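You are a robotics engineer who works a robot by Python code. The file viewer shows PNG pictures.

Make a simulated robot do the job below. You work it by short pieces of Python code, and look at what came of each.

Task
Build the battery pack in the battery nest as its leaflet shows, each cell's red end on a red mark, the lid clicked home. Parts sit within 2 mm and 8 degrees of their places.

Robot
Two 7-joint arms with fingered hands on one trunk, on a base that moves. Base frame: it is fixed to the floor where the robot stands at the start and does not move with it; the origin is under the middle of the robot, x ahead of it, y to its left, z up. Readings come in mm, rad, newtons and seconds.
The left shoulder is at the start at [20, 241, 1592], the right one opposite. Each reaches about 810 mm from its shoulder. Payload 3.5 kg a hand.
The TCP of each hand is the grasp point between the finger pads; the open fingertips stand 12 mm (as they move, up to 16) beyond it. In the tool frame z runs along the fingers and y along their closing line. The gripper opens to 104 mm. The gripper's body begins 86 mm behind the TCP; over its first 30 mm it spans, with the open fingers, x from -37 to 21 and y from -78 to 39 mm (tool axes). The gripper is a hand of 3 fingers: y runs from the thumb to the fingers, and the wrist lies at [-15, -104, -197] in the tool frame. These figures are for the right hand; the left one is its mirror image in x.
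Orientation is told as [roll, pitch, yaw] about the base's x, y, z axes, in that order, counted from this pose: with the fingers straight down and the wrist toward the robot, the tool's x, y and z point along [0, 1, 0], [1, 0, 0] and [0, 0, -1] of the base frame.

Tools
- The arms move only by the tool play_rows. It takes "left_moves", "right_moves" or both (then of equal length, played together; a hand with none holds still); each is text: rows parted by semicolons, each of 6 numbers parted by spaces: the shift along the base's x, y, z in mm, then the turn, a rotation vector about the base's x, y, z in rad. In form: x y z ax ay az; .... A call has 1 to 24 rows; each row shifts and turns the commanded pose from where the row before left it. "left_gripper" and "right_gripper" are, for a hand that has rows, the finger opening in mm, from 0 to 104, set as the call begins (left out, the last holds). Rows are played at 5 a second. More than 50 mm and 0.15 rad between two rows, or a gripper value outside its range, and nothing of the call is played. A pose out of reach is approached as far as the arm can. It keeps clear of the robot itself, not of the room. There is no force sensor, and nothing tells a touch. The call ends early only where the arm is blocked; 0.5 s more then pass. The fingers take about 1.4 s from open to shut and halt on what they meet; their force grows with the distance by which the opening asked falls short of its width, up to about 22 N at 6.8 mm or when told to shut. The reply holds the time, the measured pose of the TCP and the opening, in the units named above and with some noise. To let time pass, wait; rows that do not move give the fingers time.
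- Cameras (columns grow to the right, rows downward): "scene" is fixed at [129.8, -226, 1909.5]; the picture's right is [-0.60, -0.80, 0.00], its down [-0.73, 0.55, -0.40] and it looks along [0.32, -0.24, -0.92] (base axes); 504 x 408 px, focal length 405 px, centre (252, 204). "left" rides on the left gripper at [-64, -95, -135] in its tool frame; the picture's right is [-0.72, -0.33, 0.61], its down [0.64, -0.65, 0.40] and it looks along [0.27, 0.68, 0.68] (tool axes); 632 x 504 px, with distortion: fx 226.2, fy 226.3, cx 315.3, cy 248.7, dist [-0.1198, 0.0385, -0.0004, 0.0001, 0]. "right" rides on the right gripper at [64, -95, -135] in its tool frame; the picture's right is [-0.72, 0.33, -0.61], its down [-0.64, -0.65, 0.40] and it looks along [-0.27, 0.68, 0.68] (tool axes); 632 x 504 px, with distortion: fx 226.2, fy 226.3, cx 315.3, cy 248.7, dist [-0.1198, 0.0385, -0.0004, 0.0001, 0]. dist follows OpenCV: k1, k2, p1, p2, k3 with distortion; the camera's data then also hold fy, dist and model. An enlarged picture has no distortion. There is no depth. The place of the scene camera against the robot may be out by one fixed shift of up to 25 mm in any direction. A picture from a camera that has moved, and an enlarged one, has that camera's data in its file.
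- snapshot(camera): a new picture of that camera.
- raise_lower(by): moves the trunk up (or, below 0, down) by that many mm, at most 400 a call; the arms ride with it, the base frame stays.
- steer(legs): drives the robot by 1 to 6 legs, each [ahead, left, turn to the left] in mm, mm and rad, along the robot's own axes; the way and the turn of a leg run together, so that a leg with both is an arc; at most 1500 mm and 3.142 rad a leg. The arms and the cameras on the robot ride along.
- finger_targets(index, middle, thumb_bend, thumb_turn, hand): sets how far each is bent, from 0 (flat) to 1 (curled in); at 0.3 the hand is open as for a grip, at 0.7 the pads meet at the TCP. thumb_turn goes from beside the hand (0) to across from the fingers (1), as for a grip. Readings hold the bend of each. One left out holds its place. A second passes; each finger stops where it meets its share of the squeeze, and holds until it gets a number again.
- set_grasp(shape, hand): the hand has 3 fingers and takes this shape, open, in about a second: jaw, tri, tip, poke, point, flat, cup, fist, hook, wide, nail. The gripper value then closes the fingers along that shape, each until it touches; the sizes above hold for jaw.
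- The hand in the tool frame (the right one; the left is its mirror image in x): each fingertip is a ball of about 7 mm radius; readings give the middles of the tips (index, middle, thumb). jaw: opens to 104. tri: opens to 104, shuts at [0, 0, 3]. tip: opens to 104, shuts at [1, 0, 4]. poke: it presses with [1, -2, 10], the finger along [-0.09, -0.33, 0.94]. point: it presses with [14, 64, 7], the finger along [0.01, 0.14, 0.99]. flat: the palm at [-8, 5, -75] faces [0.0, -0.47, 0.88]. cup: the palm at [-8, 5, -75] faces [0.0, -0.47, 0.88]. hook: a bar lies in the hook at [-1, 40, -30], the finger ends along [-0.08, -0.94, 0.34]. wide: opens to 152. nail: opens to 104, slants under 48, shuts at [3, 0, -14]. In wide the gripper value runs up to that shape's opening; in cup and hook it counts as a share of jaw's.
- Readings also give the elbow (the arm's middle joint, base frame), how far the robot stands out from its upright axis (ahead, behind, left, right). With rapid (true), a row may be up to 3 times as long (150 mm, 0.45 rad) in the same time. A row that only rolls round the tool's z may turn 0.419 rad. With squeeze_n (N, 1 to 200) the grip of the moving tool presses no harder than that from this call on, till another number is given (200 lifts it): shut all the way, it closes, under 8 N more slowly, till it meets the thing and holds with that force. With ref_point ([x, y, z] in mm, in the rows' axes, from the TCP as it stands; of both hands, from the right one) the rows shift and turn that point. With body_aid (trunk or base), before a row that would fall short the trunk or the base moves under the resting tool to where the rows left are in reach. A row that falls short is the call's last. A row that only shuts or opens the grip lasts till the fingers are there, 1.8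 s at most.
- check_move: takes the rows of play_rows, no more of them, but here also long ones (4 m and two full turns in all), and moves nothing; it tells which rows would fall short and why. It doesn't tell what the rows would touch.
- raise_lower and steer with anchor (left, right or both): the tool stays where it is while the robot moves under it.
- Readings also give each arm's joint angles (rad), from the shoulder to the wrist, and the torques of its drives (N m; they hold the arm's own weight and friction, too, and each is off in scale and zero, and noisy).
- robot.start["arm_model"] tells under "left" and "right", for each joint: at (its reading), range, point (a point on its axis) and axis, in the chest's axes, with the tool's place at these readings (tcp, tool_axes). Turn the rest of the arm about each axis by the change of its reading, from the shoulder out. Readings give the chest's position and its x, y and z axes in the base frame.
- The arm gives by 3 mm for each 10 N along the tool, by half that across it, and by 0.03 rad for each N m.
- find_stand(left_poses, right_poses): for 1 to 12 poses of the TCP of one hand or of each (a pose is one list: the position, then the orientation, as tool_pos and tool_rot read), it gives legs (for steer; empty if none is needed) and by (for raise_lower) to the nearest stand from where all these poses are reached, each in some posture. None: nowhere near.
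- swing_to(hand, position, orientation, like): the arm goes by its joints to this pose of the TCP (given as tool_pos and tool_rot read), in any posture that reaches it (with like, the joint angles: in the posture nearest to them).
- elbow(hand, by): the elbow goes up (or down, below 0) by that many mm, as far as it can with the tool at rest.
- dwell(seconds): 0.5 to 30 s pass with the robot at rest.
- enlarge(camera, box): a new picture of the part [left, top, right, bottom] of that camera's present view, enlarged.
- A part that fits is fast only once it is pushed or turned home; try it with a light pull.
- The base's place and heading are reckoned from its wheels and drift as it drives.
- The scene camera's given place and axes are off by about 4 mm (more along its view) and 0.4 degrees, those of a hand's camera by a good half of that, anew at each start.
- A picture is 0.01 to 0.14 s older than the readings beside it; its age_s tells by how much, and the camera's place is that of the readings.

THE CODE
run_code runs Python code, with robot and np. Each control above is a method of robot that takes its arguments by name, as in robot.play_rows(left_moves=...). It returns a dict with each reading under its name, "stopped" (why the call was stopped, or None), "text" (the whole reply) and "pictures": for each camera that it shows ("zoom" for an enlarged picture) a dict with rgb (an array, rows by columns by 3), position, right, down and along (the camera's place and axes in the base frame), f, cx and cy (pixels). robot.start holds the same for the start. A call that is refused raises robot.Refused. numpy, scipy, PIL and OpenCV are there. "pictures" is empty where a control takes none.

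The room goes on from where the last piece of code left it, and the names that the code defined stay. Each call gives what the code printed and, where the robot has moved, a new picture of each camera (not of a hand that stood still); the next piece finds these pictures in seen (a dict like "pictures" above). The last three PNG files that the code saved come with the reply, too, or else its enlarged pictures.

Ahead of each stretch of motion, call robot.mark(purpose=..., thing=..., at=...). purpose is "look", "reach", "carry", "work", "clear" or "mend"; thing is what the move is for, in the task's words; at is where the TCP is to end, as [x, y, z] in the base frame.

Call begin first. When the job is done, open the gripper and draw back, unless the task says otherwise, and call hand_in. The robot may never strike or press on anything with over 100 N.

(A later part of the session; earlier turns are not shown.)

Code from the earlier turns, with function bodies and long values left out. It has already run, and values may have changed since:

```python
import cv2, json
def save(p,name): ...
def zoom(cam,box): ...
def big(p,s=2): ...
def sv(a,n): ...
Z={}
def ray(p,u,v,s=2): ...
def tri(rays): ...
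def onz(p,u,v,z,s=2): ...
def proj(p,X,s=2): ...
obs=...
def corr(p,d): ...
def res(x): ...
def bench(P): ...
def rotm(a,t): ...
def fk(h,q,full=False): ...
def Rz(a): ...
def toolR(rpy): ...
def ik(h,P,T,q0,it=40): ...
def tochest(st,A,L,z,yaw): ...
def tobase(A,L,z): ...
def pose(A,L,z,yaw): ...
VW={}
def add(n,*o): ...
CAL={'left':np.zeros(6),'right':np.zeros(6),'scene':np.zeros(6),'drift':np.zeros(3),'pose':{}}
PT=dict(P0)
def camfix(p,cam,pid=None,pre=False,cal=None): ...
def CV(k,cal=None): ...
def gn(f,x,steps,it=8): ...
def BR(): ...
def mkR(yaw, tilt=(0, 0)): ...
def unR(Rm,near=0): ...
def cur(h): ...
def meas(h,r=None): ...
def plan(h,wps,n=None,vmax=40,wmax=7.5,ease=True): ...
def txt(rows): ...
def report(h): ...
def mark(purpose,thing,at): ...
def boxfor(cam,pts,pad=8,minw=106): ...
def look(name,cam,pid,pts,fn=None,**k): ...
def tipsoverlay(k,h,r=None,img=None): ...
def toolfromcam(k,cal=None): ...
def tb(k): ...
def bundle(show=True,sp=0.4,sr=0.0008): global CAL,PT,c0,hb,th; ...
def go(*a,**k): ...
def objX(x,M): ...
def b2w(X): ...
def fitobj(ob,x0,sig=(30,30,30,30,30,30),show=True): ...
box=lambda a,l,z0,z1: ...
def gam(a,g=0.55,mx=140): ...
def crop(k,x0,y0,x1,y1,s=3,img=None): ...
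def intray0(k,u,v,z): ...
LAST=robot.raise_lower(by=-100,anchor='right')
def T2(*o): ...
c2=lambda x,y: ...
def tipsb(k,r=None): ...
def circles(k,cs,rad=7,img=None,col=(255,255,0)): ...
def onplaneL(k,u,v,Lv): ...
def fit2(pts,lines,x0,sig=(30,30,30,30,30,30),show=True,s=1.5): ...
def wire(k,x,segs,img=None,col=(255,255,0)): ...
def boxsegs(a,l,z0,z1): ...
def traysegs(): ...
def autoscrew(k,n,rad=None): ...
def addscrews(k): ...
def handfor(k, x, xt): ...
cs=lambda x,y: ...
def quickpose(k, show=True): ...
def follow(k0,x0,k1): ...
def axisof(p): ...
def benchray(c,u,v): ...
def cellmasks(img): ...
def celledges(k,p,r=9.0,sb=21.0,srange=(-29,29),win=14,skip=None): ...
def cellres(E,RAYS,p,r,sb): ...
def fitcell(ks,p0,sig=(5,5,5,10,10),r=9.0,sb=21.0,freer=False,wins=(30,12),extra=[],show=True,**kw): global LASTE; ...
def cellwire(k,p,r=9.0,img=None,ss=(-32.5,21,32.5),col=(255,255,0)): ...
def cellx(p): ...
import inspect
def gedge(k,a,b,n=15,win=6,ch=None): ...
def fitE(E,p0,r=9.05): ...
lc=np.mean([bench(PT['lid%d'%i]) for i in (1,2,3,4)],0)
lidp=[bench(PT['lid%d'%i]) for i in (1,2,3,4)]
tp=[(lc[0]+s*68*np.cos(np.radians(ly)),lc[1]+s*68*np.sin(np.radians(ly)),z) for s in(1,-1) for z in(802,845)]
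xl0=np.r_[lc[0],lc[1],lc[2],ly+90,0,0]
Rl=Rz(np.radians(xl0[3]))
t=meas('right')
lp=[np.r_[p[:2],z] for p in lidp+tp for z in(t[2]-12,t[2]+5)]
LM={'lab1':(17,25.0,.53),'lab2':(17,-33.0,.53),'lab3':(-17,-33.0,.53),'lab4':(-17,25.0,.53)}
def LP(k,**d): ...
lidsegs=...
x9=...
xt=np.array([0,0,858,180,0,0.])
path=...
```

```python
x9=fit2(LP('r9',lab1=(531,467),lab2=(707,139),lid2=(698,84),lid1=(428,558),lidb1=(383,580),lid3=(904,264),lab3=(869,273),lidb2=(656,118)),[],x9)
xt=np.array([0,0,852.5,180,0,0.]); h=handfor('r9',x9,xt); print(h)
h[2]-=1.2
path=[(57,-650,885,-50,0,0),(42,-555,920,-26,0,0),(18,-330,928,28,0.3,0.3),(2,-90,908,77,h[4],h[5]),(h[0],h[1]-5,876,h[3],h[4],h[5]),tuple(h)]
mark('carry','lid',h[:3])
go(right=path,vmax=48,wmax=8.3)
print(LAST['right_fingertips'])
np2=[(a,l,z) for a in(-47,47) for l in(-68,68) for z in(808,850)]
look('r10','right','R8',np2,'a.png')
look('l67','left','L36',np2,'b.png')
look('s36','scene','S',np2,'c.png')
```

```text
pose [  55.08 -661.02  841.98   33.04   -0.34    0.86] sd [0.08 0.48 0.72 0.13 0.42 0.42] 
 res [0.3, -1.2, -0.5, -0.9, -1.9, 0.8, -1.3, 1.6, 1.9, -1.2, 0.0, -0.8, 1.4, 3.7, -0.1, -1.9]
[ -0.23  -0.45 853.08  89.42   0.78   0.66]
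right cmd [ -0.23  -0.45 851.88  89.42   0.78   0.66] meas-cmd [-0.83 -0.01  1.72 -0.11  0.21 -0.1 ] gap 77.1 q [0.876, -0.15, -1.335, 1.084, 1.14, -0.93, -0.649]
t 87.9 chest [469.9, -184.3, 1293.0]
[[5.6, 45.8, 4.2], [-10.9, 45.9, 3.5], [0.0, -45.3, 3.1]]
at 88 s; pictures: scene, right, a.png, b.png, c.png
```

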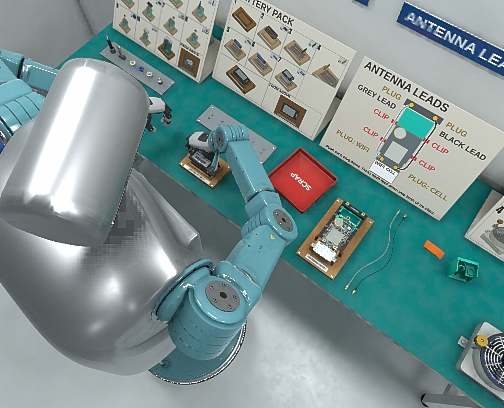

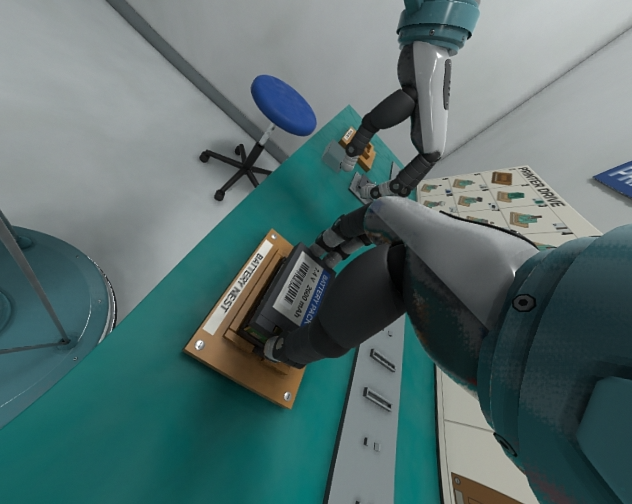

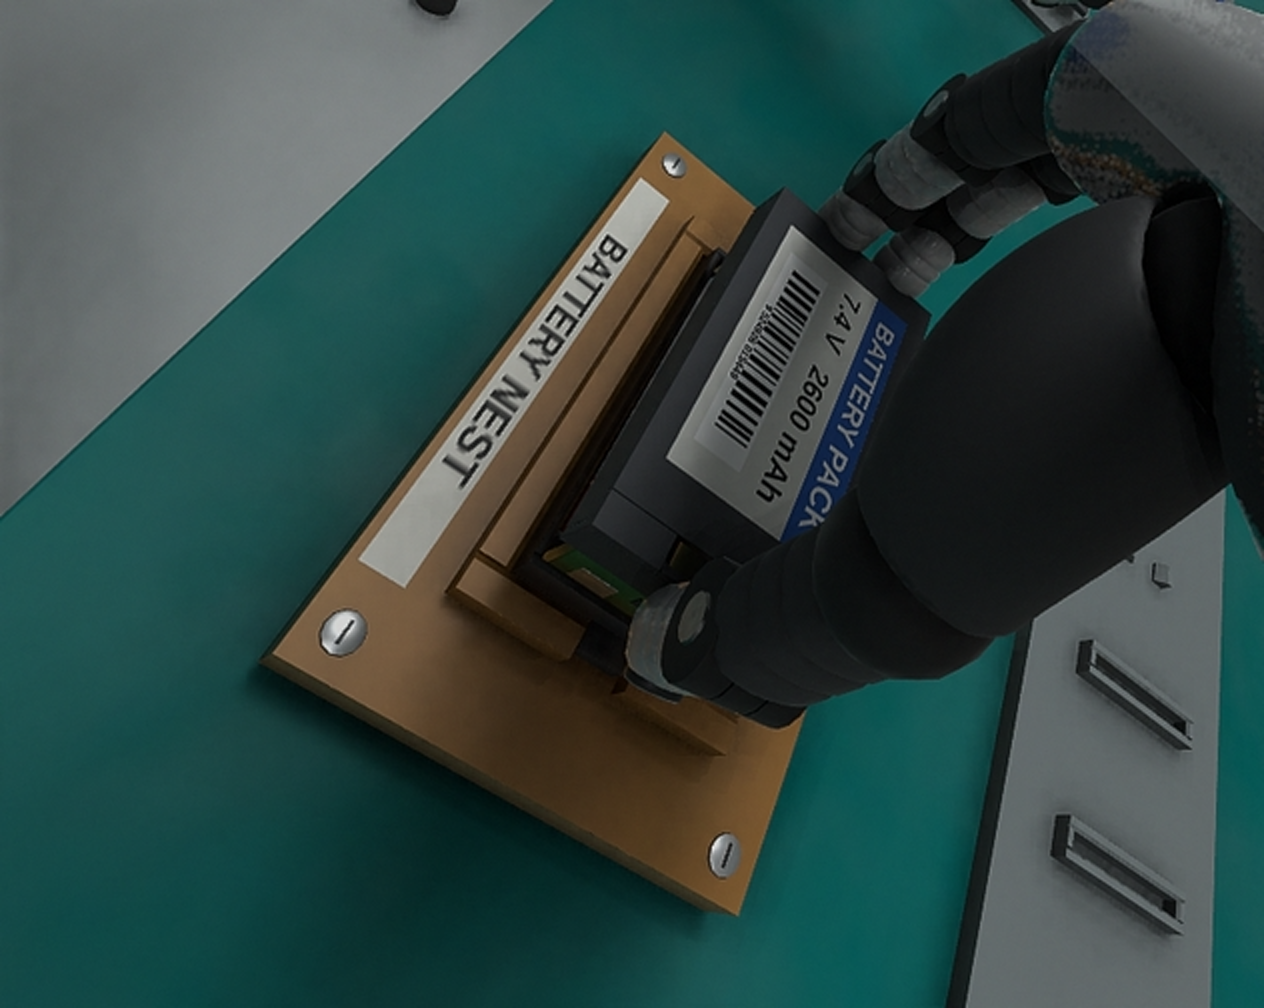

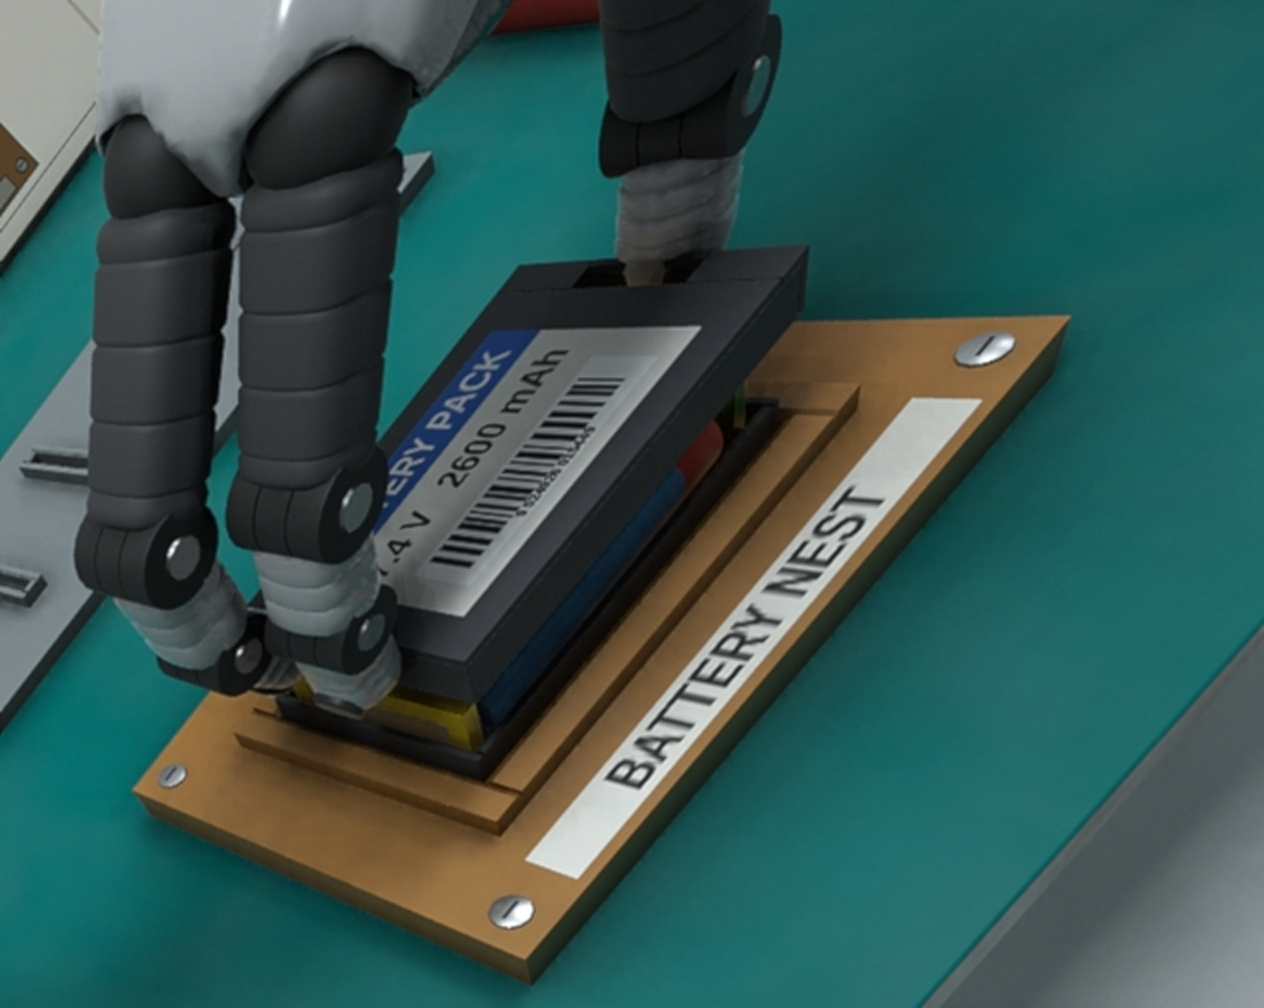

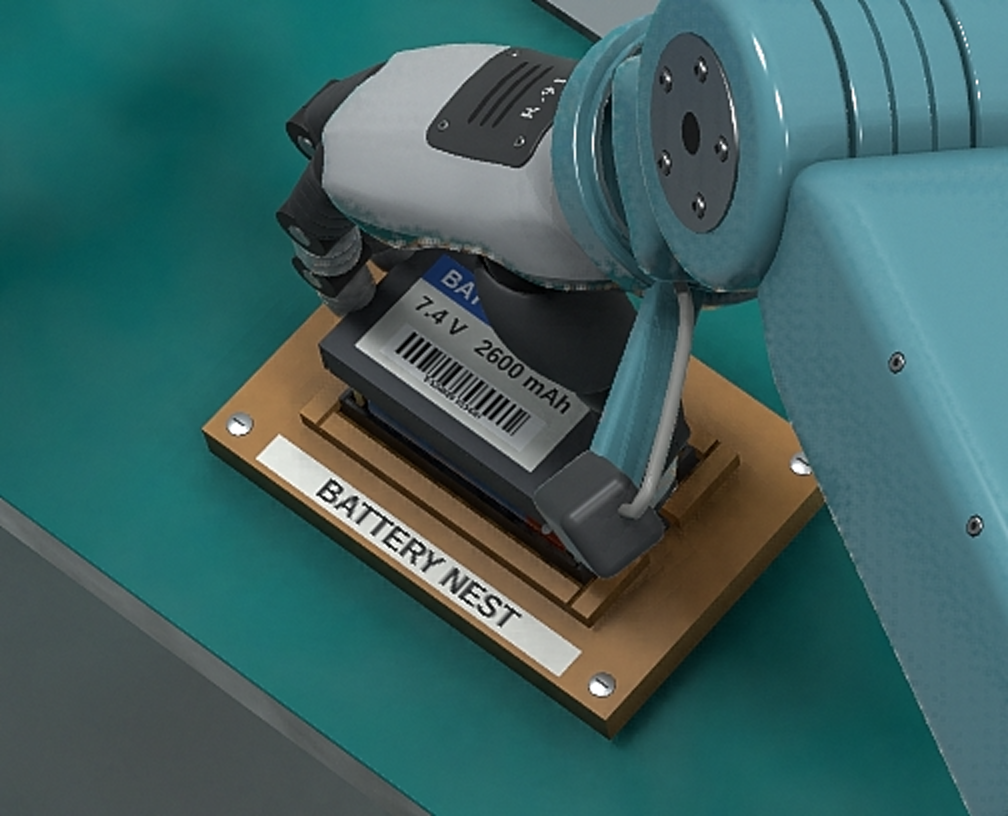

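```python
VW['l67']=('left','L37',False)
for n,uv in dict(ns_nl=(674,165),ns_nr=(343,632),ns_fr=(726,855),nc_nl=(665,130),nc_nr=(259,660),nc_fr=(739,915)).items():
    if n.startswith('nc'): add(n,('r10',)+uv)
for n,uv in dict(nc_fl=(134,791),nc_nl=(529,958),nc_nr=(1071,315)).items(): add(n,('l67',)+uv)
print(addscrews('r10'),addscrews('l67'))
print([(n,o) for n in obs for o in obs[n] if o[0] in('r10','l67')])
quickpose('r10'); quickpose('l67')
for k in('r10','l67','s36'):
    print(k,{n:proj(CV(k),PT[n])[0].round(1).tolist() for n in PT if n.startswith(('ns_','nc_'))})
pts=LP('r10',lab1=(666,457),lab2=(791,225),lab3=(906,322),lid2=(784,187),lid3=(930,312),lid1=(591,524),lidb1=(557,538),lidb2=(754,211))+LP('l67',lab1=(701,325),lab2=(464,616),lab4=(492,332),lid1=(808,245),lid4=(519,266),lid2=(469,662),lidb2=(474,704),lidb1=(803,304))+LP('s36',lab1=(531,472),lab2=(354,345),lab3=(443,254),lid2=(319,343),lidb2=(325,368))
x10=fit2(pts,[],xt)
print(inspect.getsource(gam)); print(traysegs)
sv(gam(crop('r10',430,150,960,700,2)),'a.png'); sv(gam(crop('l67',220,220,880,850,2)),'b.png')
print({n:bench(PT[n]).round(1).tolist() for n in PT if n.startswith(('w_','T'))})
```

```text
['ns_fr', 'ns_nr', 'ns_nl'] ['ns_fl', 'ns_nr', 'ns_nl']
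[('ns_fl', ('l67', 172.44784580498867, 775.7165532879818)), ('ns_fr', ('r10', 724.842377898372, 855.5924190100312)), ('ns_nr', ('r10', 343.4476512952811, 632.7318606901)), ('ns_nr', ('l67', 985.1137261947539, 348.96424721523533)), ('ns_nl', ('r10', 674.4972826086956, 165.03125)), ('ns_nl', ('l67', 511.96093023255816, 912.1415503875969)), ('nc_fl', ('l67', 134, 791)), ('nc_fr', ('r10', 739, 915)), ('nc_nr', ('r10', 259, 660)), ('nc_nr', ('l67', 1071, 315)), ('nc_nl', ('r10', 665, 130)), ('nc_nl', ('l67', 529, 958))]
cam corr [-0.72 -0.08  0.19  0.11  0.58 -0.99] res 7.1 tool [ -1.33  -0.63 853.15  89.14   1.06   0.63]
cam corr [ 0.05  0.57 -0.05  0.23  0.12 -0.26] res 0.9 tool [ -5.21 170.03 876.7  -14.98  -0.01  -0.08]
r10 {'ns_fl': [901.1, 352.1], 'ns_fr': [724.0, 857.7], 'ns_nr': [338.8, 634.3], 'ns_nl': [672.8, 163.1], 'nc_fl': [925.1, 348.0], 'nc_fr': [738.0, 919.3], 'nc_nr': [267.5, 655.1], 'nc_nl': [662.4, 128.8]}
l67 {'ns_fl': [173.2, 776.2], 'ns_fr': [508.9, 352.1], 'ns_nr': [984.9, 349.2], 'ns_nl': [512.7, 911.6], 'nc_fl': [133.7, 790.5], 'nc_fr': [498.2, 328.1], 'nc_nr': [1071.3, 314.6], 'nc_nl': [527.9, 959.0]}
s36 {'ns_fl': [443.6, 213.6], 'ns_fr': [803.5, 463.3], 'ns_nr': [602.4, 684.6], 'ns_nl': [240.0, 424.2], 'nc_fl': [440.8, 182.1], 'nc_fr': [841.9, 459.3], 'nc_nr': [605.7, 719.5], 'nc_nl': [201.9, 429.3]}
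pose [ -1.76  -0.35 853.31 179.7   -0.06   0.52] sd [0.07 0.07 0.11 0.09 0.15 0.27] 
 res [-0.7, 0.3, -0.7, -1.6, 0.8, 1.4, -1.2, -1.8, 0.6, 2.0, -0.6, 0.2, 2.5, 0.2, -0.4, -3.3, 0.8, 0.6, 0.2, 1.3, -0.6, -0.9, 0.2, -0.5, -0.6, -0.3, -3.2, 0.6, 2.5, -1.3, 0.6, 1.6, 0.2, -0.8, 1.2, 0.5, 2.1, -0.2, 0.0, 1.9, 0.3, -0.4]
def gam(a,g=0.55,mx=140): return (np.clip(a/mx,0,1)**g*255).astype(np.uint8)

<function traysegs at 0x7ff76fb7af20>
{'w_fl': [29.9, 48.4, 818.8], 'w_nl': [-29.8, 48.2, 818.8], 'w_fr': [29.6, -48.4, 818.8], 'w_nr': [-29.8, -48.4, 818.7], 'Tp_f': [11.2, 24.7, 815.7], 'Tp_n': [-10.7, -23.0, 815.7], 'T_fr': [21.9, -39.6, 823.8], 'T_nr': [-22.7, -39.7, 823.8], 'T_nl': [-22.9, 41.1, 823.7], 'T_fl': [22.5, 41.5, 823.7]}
at 88 s; pictures: a.png, b.png
```

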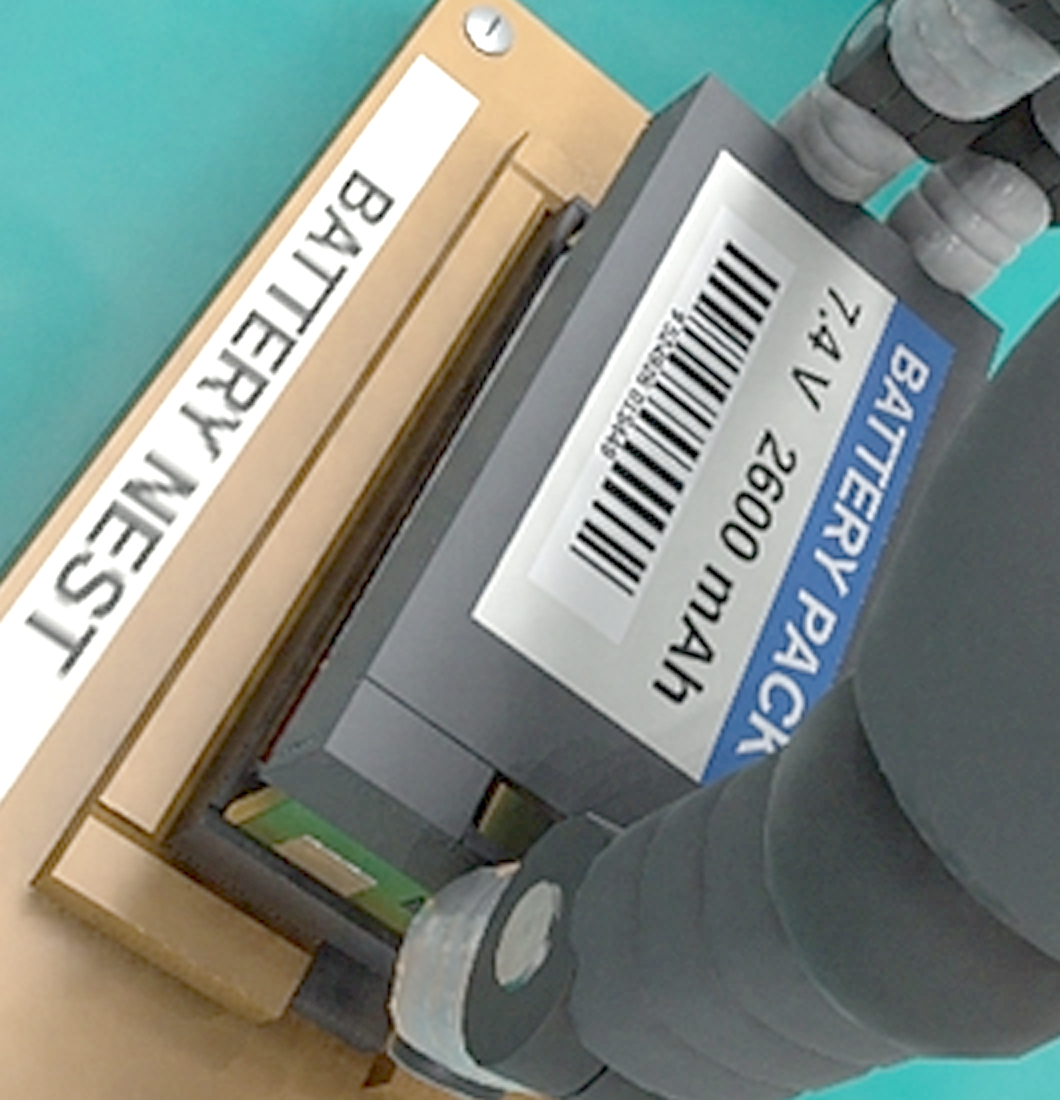

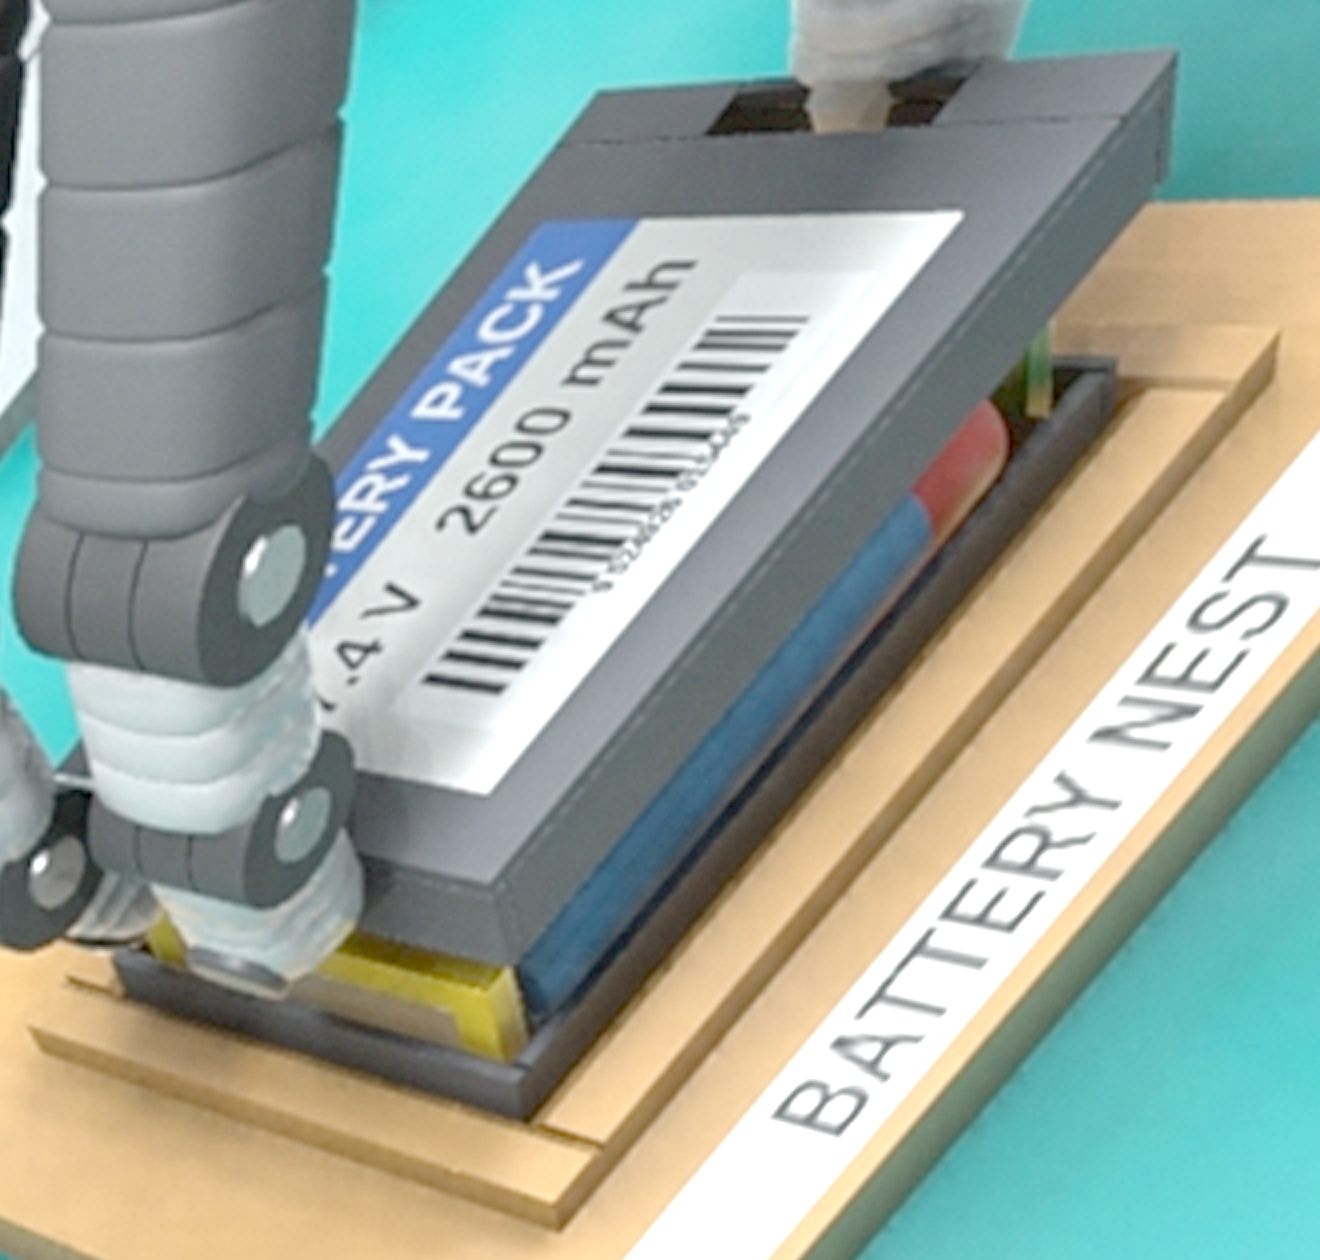

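```python
obs['nc_nr']=[o for o in obs['nc_nr'] if o[0]!='r10']+[('r10',271,653)]
add('w_nr',('r10',454,587.5),('l67',860.5,382.5)); add('w_nl',('r10',693.5,215),('l67',498,822.5)); add('w_fl',('l67',234,733.5))
print(addscrews('s36'))
bundle(show=False,sp=0.7,sr=0.001)
print(CAL['right'],CAL['pose']['R8'],tb('r10'),meas('right'))
for k in('r10','l67','s36'):
    print(k,[(n,(proj(CV(k),PT[n])[0]-[u,v]).round(1).tolist()) for n in obs for kk,u,v in obs[n] if kk==k])
x10=fit2(pts,[],xt)
TM=dict(nr=(-22.25,-40.5,0),nl=(-22.25,40.5,0),fl=(22.25,40.5,0),fr=(22.25,-40.5,0))
tpts=[('l67',TM['nr'],778.5,398.5),('l67',TM['nl'],479.5,762.5),('l67',TM['fl'],275,698.5),('r10',TM['nr'],525,557.5),('r10',TM['nl'],720,247.5),('l66',TM['nr'],808,309),('l66',TM['nl'],474,712),('l66',TM['fl'],247,644),('s33',TM['nr'],591.5,588),('s33',TM['fr'],754,415)]
xT=fit2(tpts,[],[0,0,823.8,0,0,0],sig=(5,5,5,5,0.05,0.05))
ts=boxsegs(22.25,40.5,-5,0)
sv(crop('r10',430,150,960,700,2,wire('r10',xT,ts,wire('r10',x10,lidsegs,gam(big(Z['r10'])),(255,0,255)),(255,0,0))),'a.png')
sv(crop('l67',220,220,880,850,2,wire('l67',xT,ts,wire('l67',x10,lidsegs,gam(big(Z['l67'])),(255,0,255)),(255,0,0))),'b.png')
```

```text
['ns_nr', 'ns_nl']
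[ 3.59 -0.62 -0.52  0.   -0.   -0.  ] [-0.76  0.06  0.39  0.    0.   -0.  ] [ -1.57  -0.62 853.39  89.22   1.08   0.62] [ -1.09  -0.55 853.6   89.35   0.98   0.56]
r10 [('ns_fr', [-0.2, -0.3]), ('ns_nr', [-0.9, -0.2]), ('ns_nl', [-0.3, -0.6]), ('nc_fr', [-0.4, 1.3]), ('nc_nr', [1.0, 0.0]), ('nc_nl', [-1.2, 0.3]), ('w_nl', [1.2, -0.8]), ('w_nr', [0.4, 0.1])]
l67 [('ns_fl', [0.6, 0.5]), ('ns_nr', [-0.4, -0.1]), ('ns_nl', [0.5, -0.4]), ('nc_fl', [-0.5, -0.4]), ('nc_nr', [0.2, -0.7]), ('nc_nl', [-1.2, 1.0]), ('w_fl', [-0.2, -0.5]), ('w_nl', [0.4, -0.9]), ('w_nr', [0.6, 1.5])]
s36 [('ns_nr', [0.8, -0.8]), ('ns_nl', [0.5, -0.1])]
pose [ -1.85  -0.38 853.31 179.76   0.13   0.42] sd [0.07 0.07 0.11 0.09 0.15 0.28] 
 res [-0.2, 0.4, -0.4, -0.8, 0.8, 1.7, -0.7, -0.8, 0.7, 2.2, 0.3, -0.1, 3.8, -0.4, 0.3, -2.6, 1.3, 0.7, 0.8, 1.0, -0.5, -0.9, 0.6, -0.2, -0.6, -0.1, -2.5, 0.3, 2.9, -1.3, 0.8, 2.1, 0.2, -0.2, 0.8, 0.8, 1.7, -0.2, -0.4, 2.1, -0.1, -0.2]
pose [  0.     0.23 823.93  -0.49   0.01  -0.01] sd [0.1  0.1  0.16 0.12 0.05 0.05] 
 res [2.5, 0.2, -1.5, -0.7, 1.2, 1.6, 2.8, 2.5, -1.2, -1.2, 1.7, 0.2, -1.9, 0.9, 0.8, 0.1, 1.4, -1.6, -1.1, 0.4]
at 88 s; pictures: a.png, b.png
```

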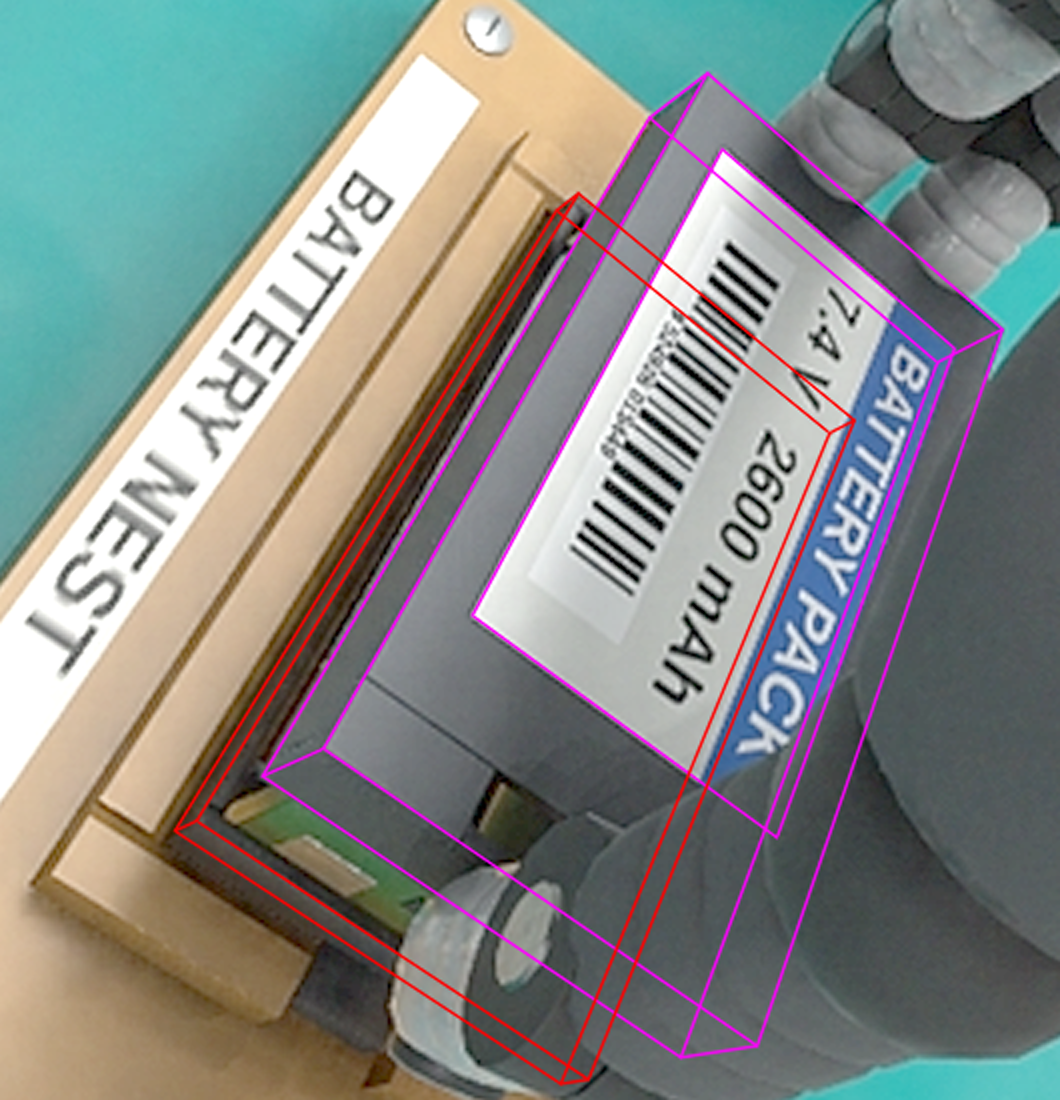

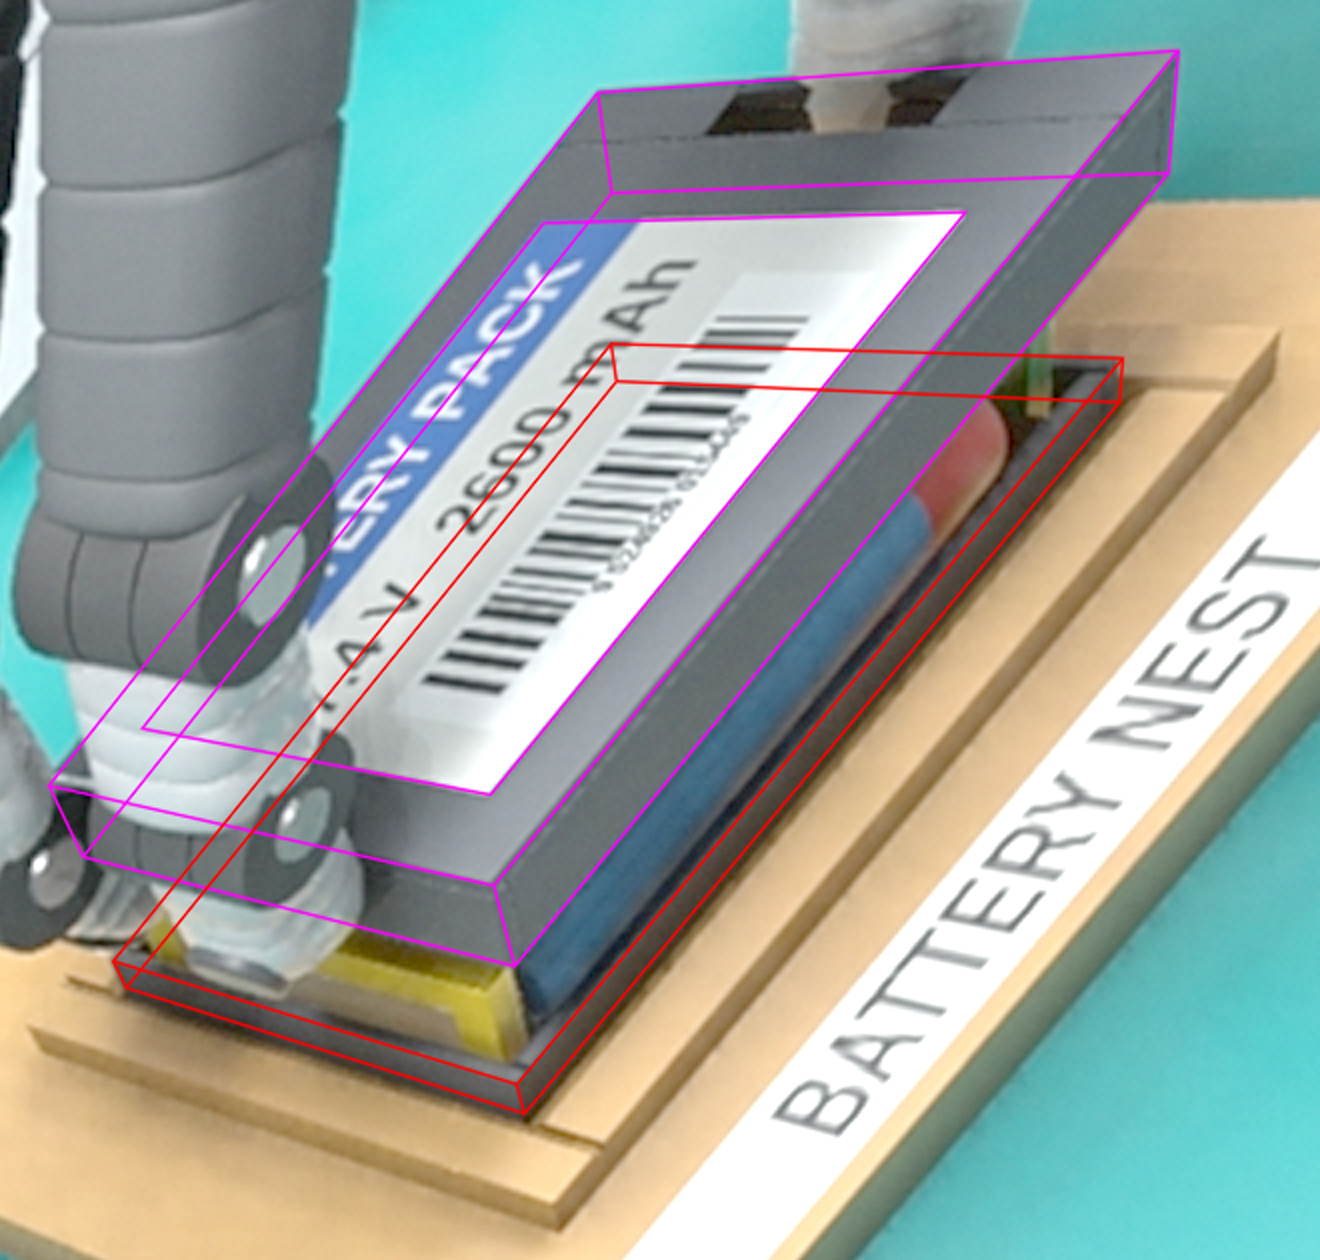

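```python
for nm,l in dict(yellow=[(271,596),(258,607),(466,646),(458,661)],green=[(521,274),(515,291),(771,276),(768,292)]).items():
    print(nm,[bench(onz(CV('l66'),u,v,833.0,1)).round(1).tolist() for u,v in l] )
    print(nm,[bench(onz(CV('l66'),u,v,833.0)).round(1).tolist() for u,v in l] )
sv(crop('l66',230,570,510,740,4),'a.png'); sv(crop('l66',490,240,830,380,3),'b.png')
```

```text
yellow [[-75.2, 105.5, 833.0], [-74.6, 109.7, 833.0], [-107.8, 93.3, 833.0], [-108.5, 97.0, 833.0]]
yellow [[18.7, 34.8, 833.0], [19.5, 37.6, 833.0], [-18.2, 34.9, 833.0], [-18.8, 37.7, 833.0]]
green [[-70.4, 3.2, 833.0], [-71.9, 8.1, 833.0], [-104.2, -4.1, 833.0], [-105.5, -0.3, 833.0]]
green [[19.8, -37.6, 833.0], [18.5, -33.9, 833.0], [-18.6, -37.5, 833.0], [-19.9, -34.5, 833.0]]
at 88 s; pictures: a.png, b.png
```

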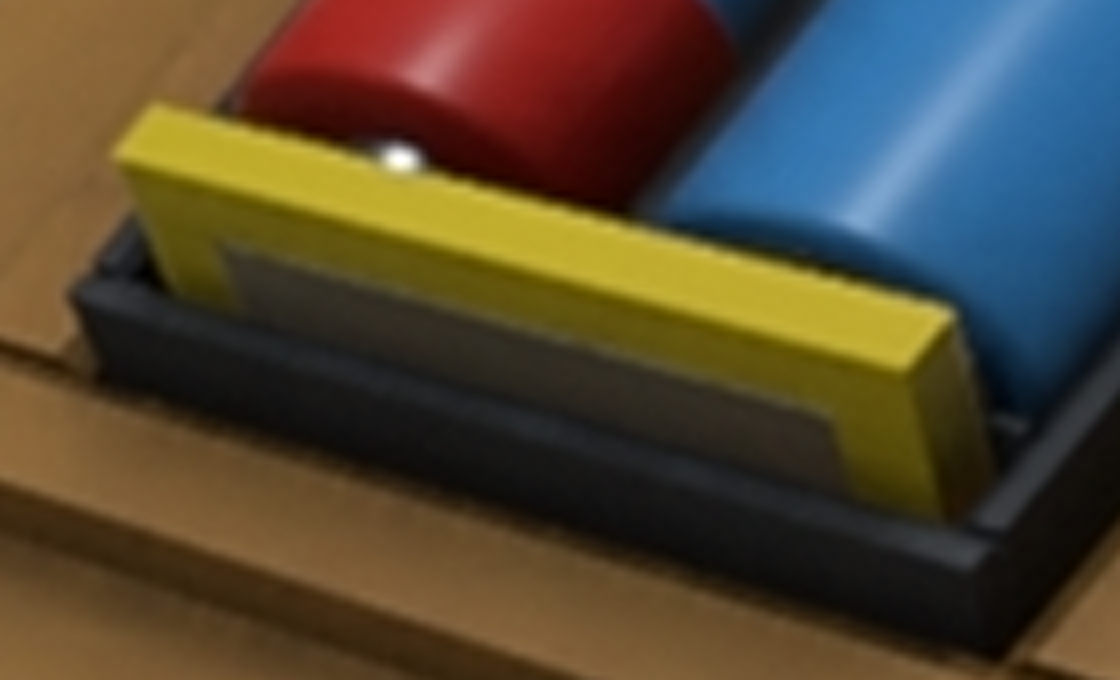

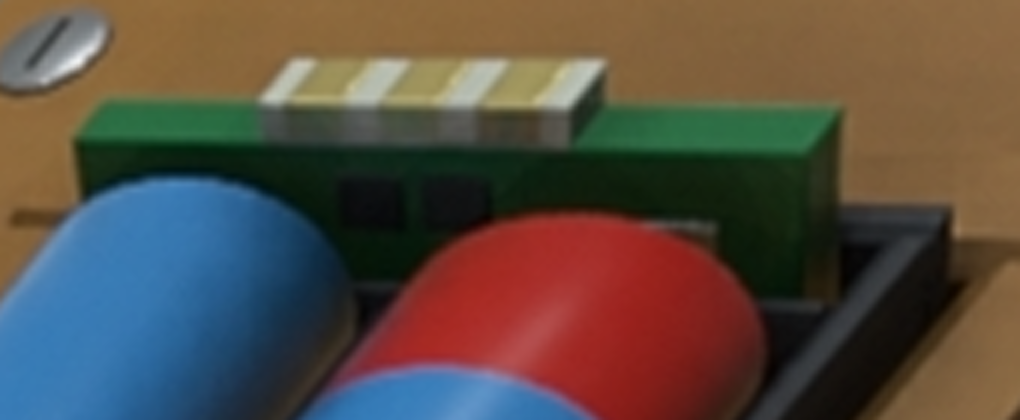

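```python
mark('carry','lid',(0.2,0.15,835))
go(right=[(1.8,0.05,846.7,89.38,0.65,0.3)],n=2)
def looks(i,rid,lid_,rk,lk,sk,files=True):
    look(rk,'right',rid,np2); look(lk,'left',lid_,np2); look(sk,'scene','S',np2)
    for k in(rk,lk):
        addscrews(k); quickpose(k)
looks(0,'R9','L38','r11','l68','s37')
x11=follow('r10',x10,'r11'); print(x11)
def show3(ks,x,s=2):
    for k,fn in zip(ks,('a.png','b.png','c.png')):
        p=proj(CV(k),b2w(objX(x,[LM[n] for n in LM]))); a=np.maximum(p.min(0)-50,0).astype(int); b=(p.max(0)+60).astype(int); print(k,'origin',a)
        im=gam(big(Z[k]),0.65,190)
        for q in p: cv2.circle(im,(int(q[0]*16-8),int(q[1]*16-8)),16*5,(255,0,255),1,cv2.LINE_AA,4)
        sv(crop(k,a[0],a[1],b[0],b[1],s,im),fn)
        print({n:q.round(1).tolist() for n,q in zip(LM,p)})
show3(('r11','l68','s37'),x11)
```

```text
right cmd [  1.8    0.05 846.7   89.38   0.65   0.3 ] meas-cmd [-0.53 -1.44  1.9   0.02 -0.13 -0.13] gap 77.1 q [0.913, -0.154, -1.401, 1.058, 1.19, -0.885, -0.642]
t 88.8 chest [470.0, -184.4, 1293.1]
cam corr [-0.65 -0.07  0.02 -0.02  0.18  0.04] res 0.3 tool [  0.4   -0.33 848.7   89.24   0.58   0.24]
cam corr [-0.18  0.42 -0.3   0.29  0.08 -0.05] res 0.3 tool [ -5.15 169.75 876.53 -14.94  -0.01  -0.07]
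[  0.11  -0.09 848.62 179.78  -0.37   0.04]
r11 origin [512 151]
{'lab1': [665.5, 469.1], 'lab2': [788.8, 239.1], 'lab3': [903.4, 337.3], 'lab4': [815.8, 578.7], 'lid1': [592.0, 534.8], 'lidb1': [562.0, 548.4], 'lid2': [781.5, 201.5], 'lidb2': [752.9, 223.5], 'lid3': [927.0, 327.9], 'lidb3': [894.9, 344.3], 'lid4': [806.1, 681.4], 'lidb4': [768.4, 687.1]}
l68 origin [189 222]
{'lab1': [685.0, 351.0], 'lab2': [454.3, 636.0], 'lab3': [285.0, 600.4], 'lab4': [480.7, 351.9], 'lid1': [788.0, 272.5], 'lidb1': [783.9, 330.5], 'lid2': [455.9, 680.8], 'lidb2': [466.3, 718.7], 'lid3': [239.4, 628.0], 'lidb3': [256.1, 661.9], 'lid4': [507.0, 287.0], 'lidb4': [514.2, 335.0]}
s37 origin [276 179]
{'lab1': [537.5, 474.6], 'lab2': [362.0, 350.2], 'lab3': [451.2, 258.1], 'lab4': [626.3, 380.2], 'lid1': [571.5, 524.2], 'lidb1': [576.2, 545.6], 'lid2': [326.0, 349.7], 'lidb2': [332.6, 372.2], 'lid3': [442.8, 229.5], 'lidb3': [448.4, 252.8], 'lid4': [687.5, 400.0], 'lidb4': [691.2, 422.2]}
at 89 s; pictures: scene, right, a.png, b.png, c.png
```

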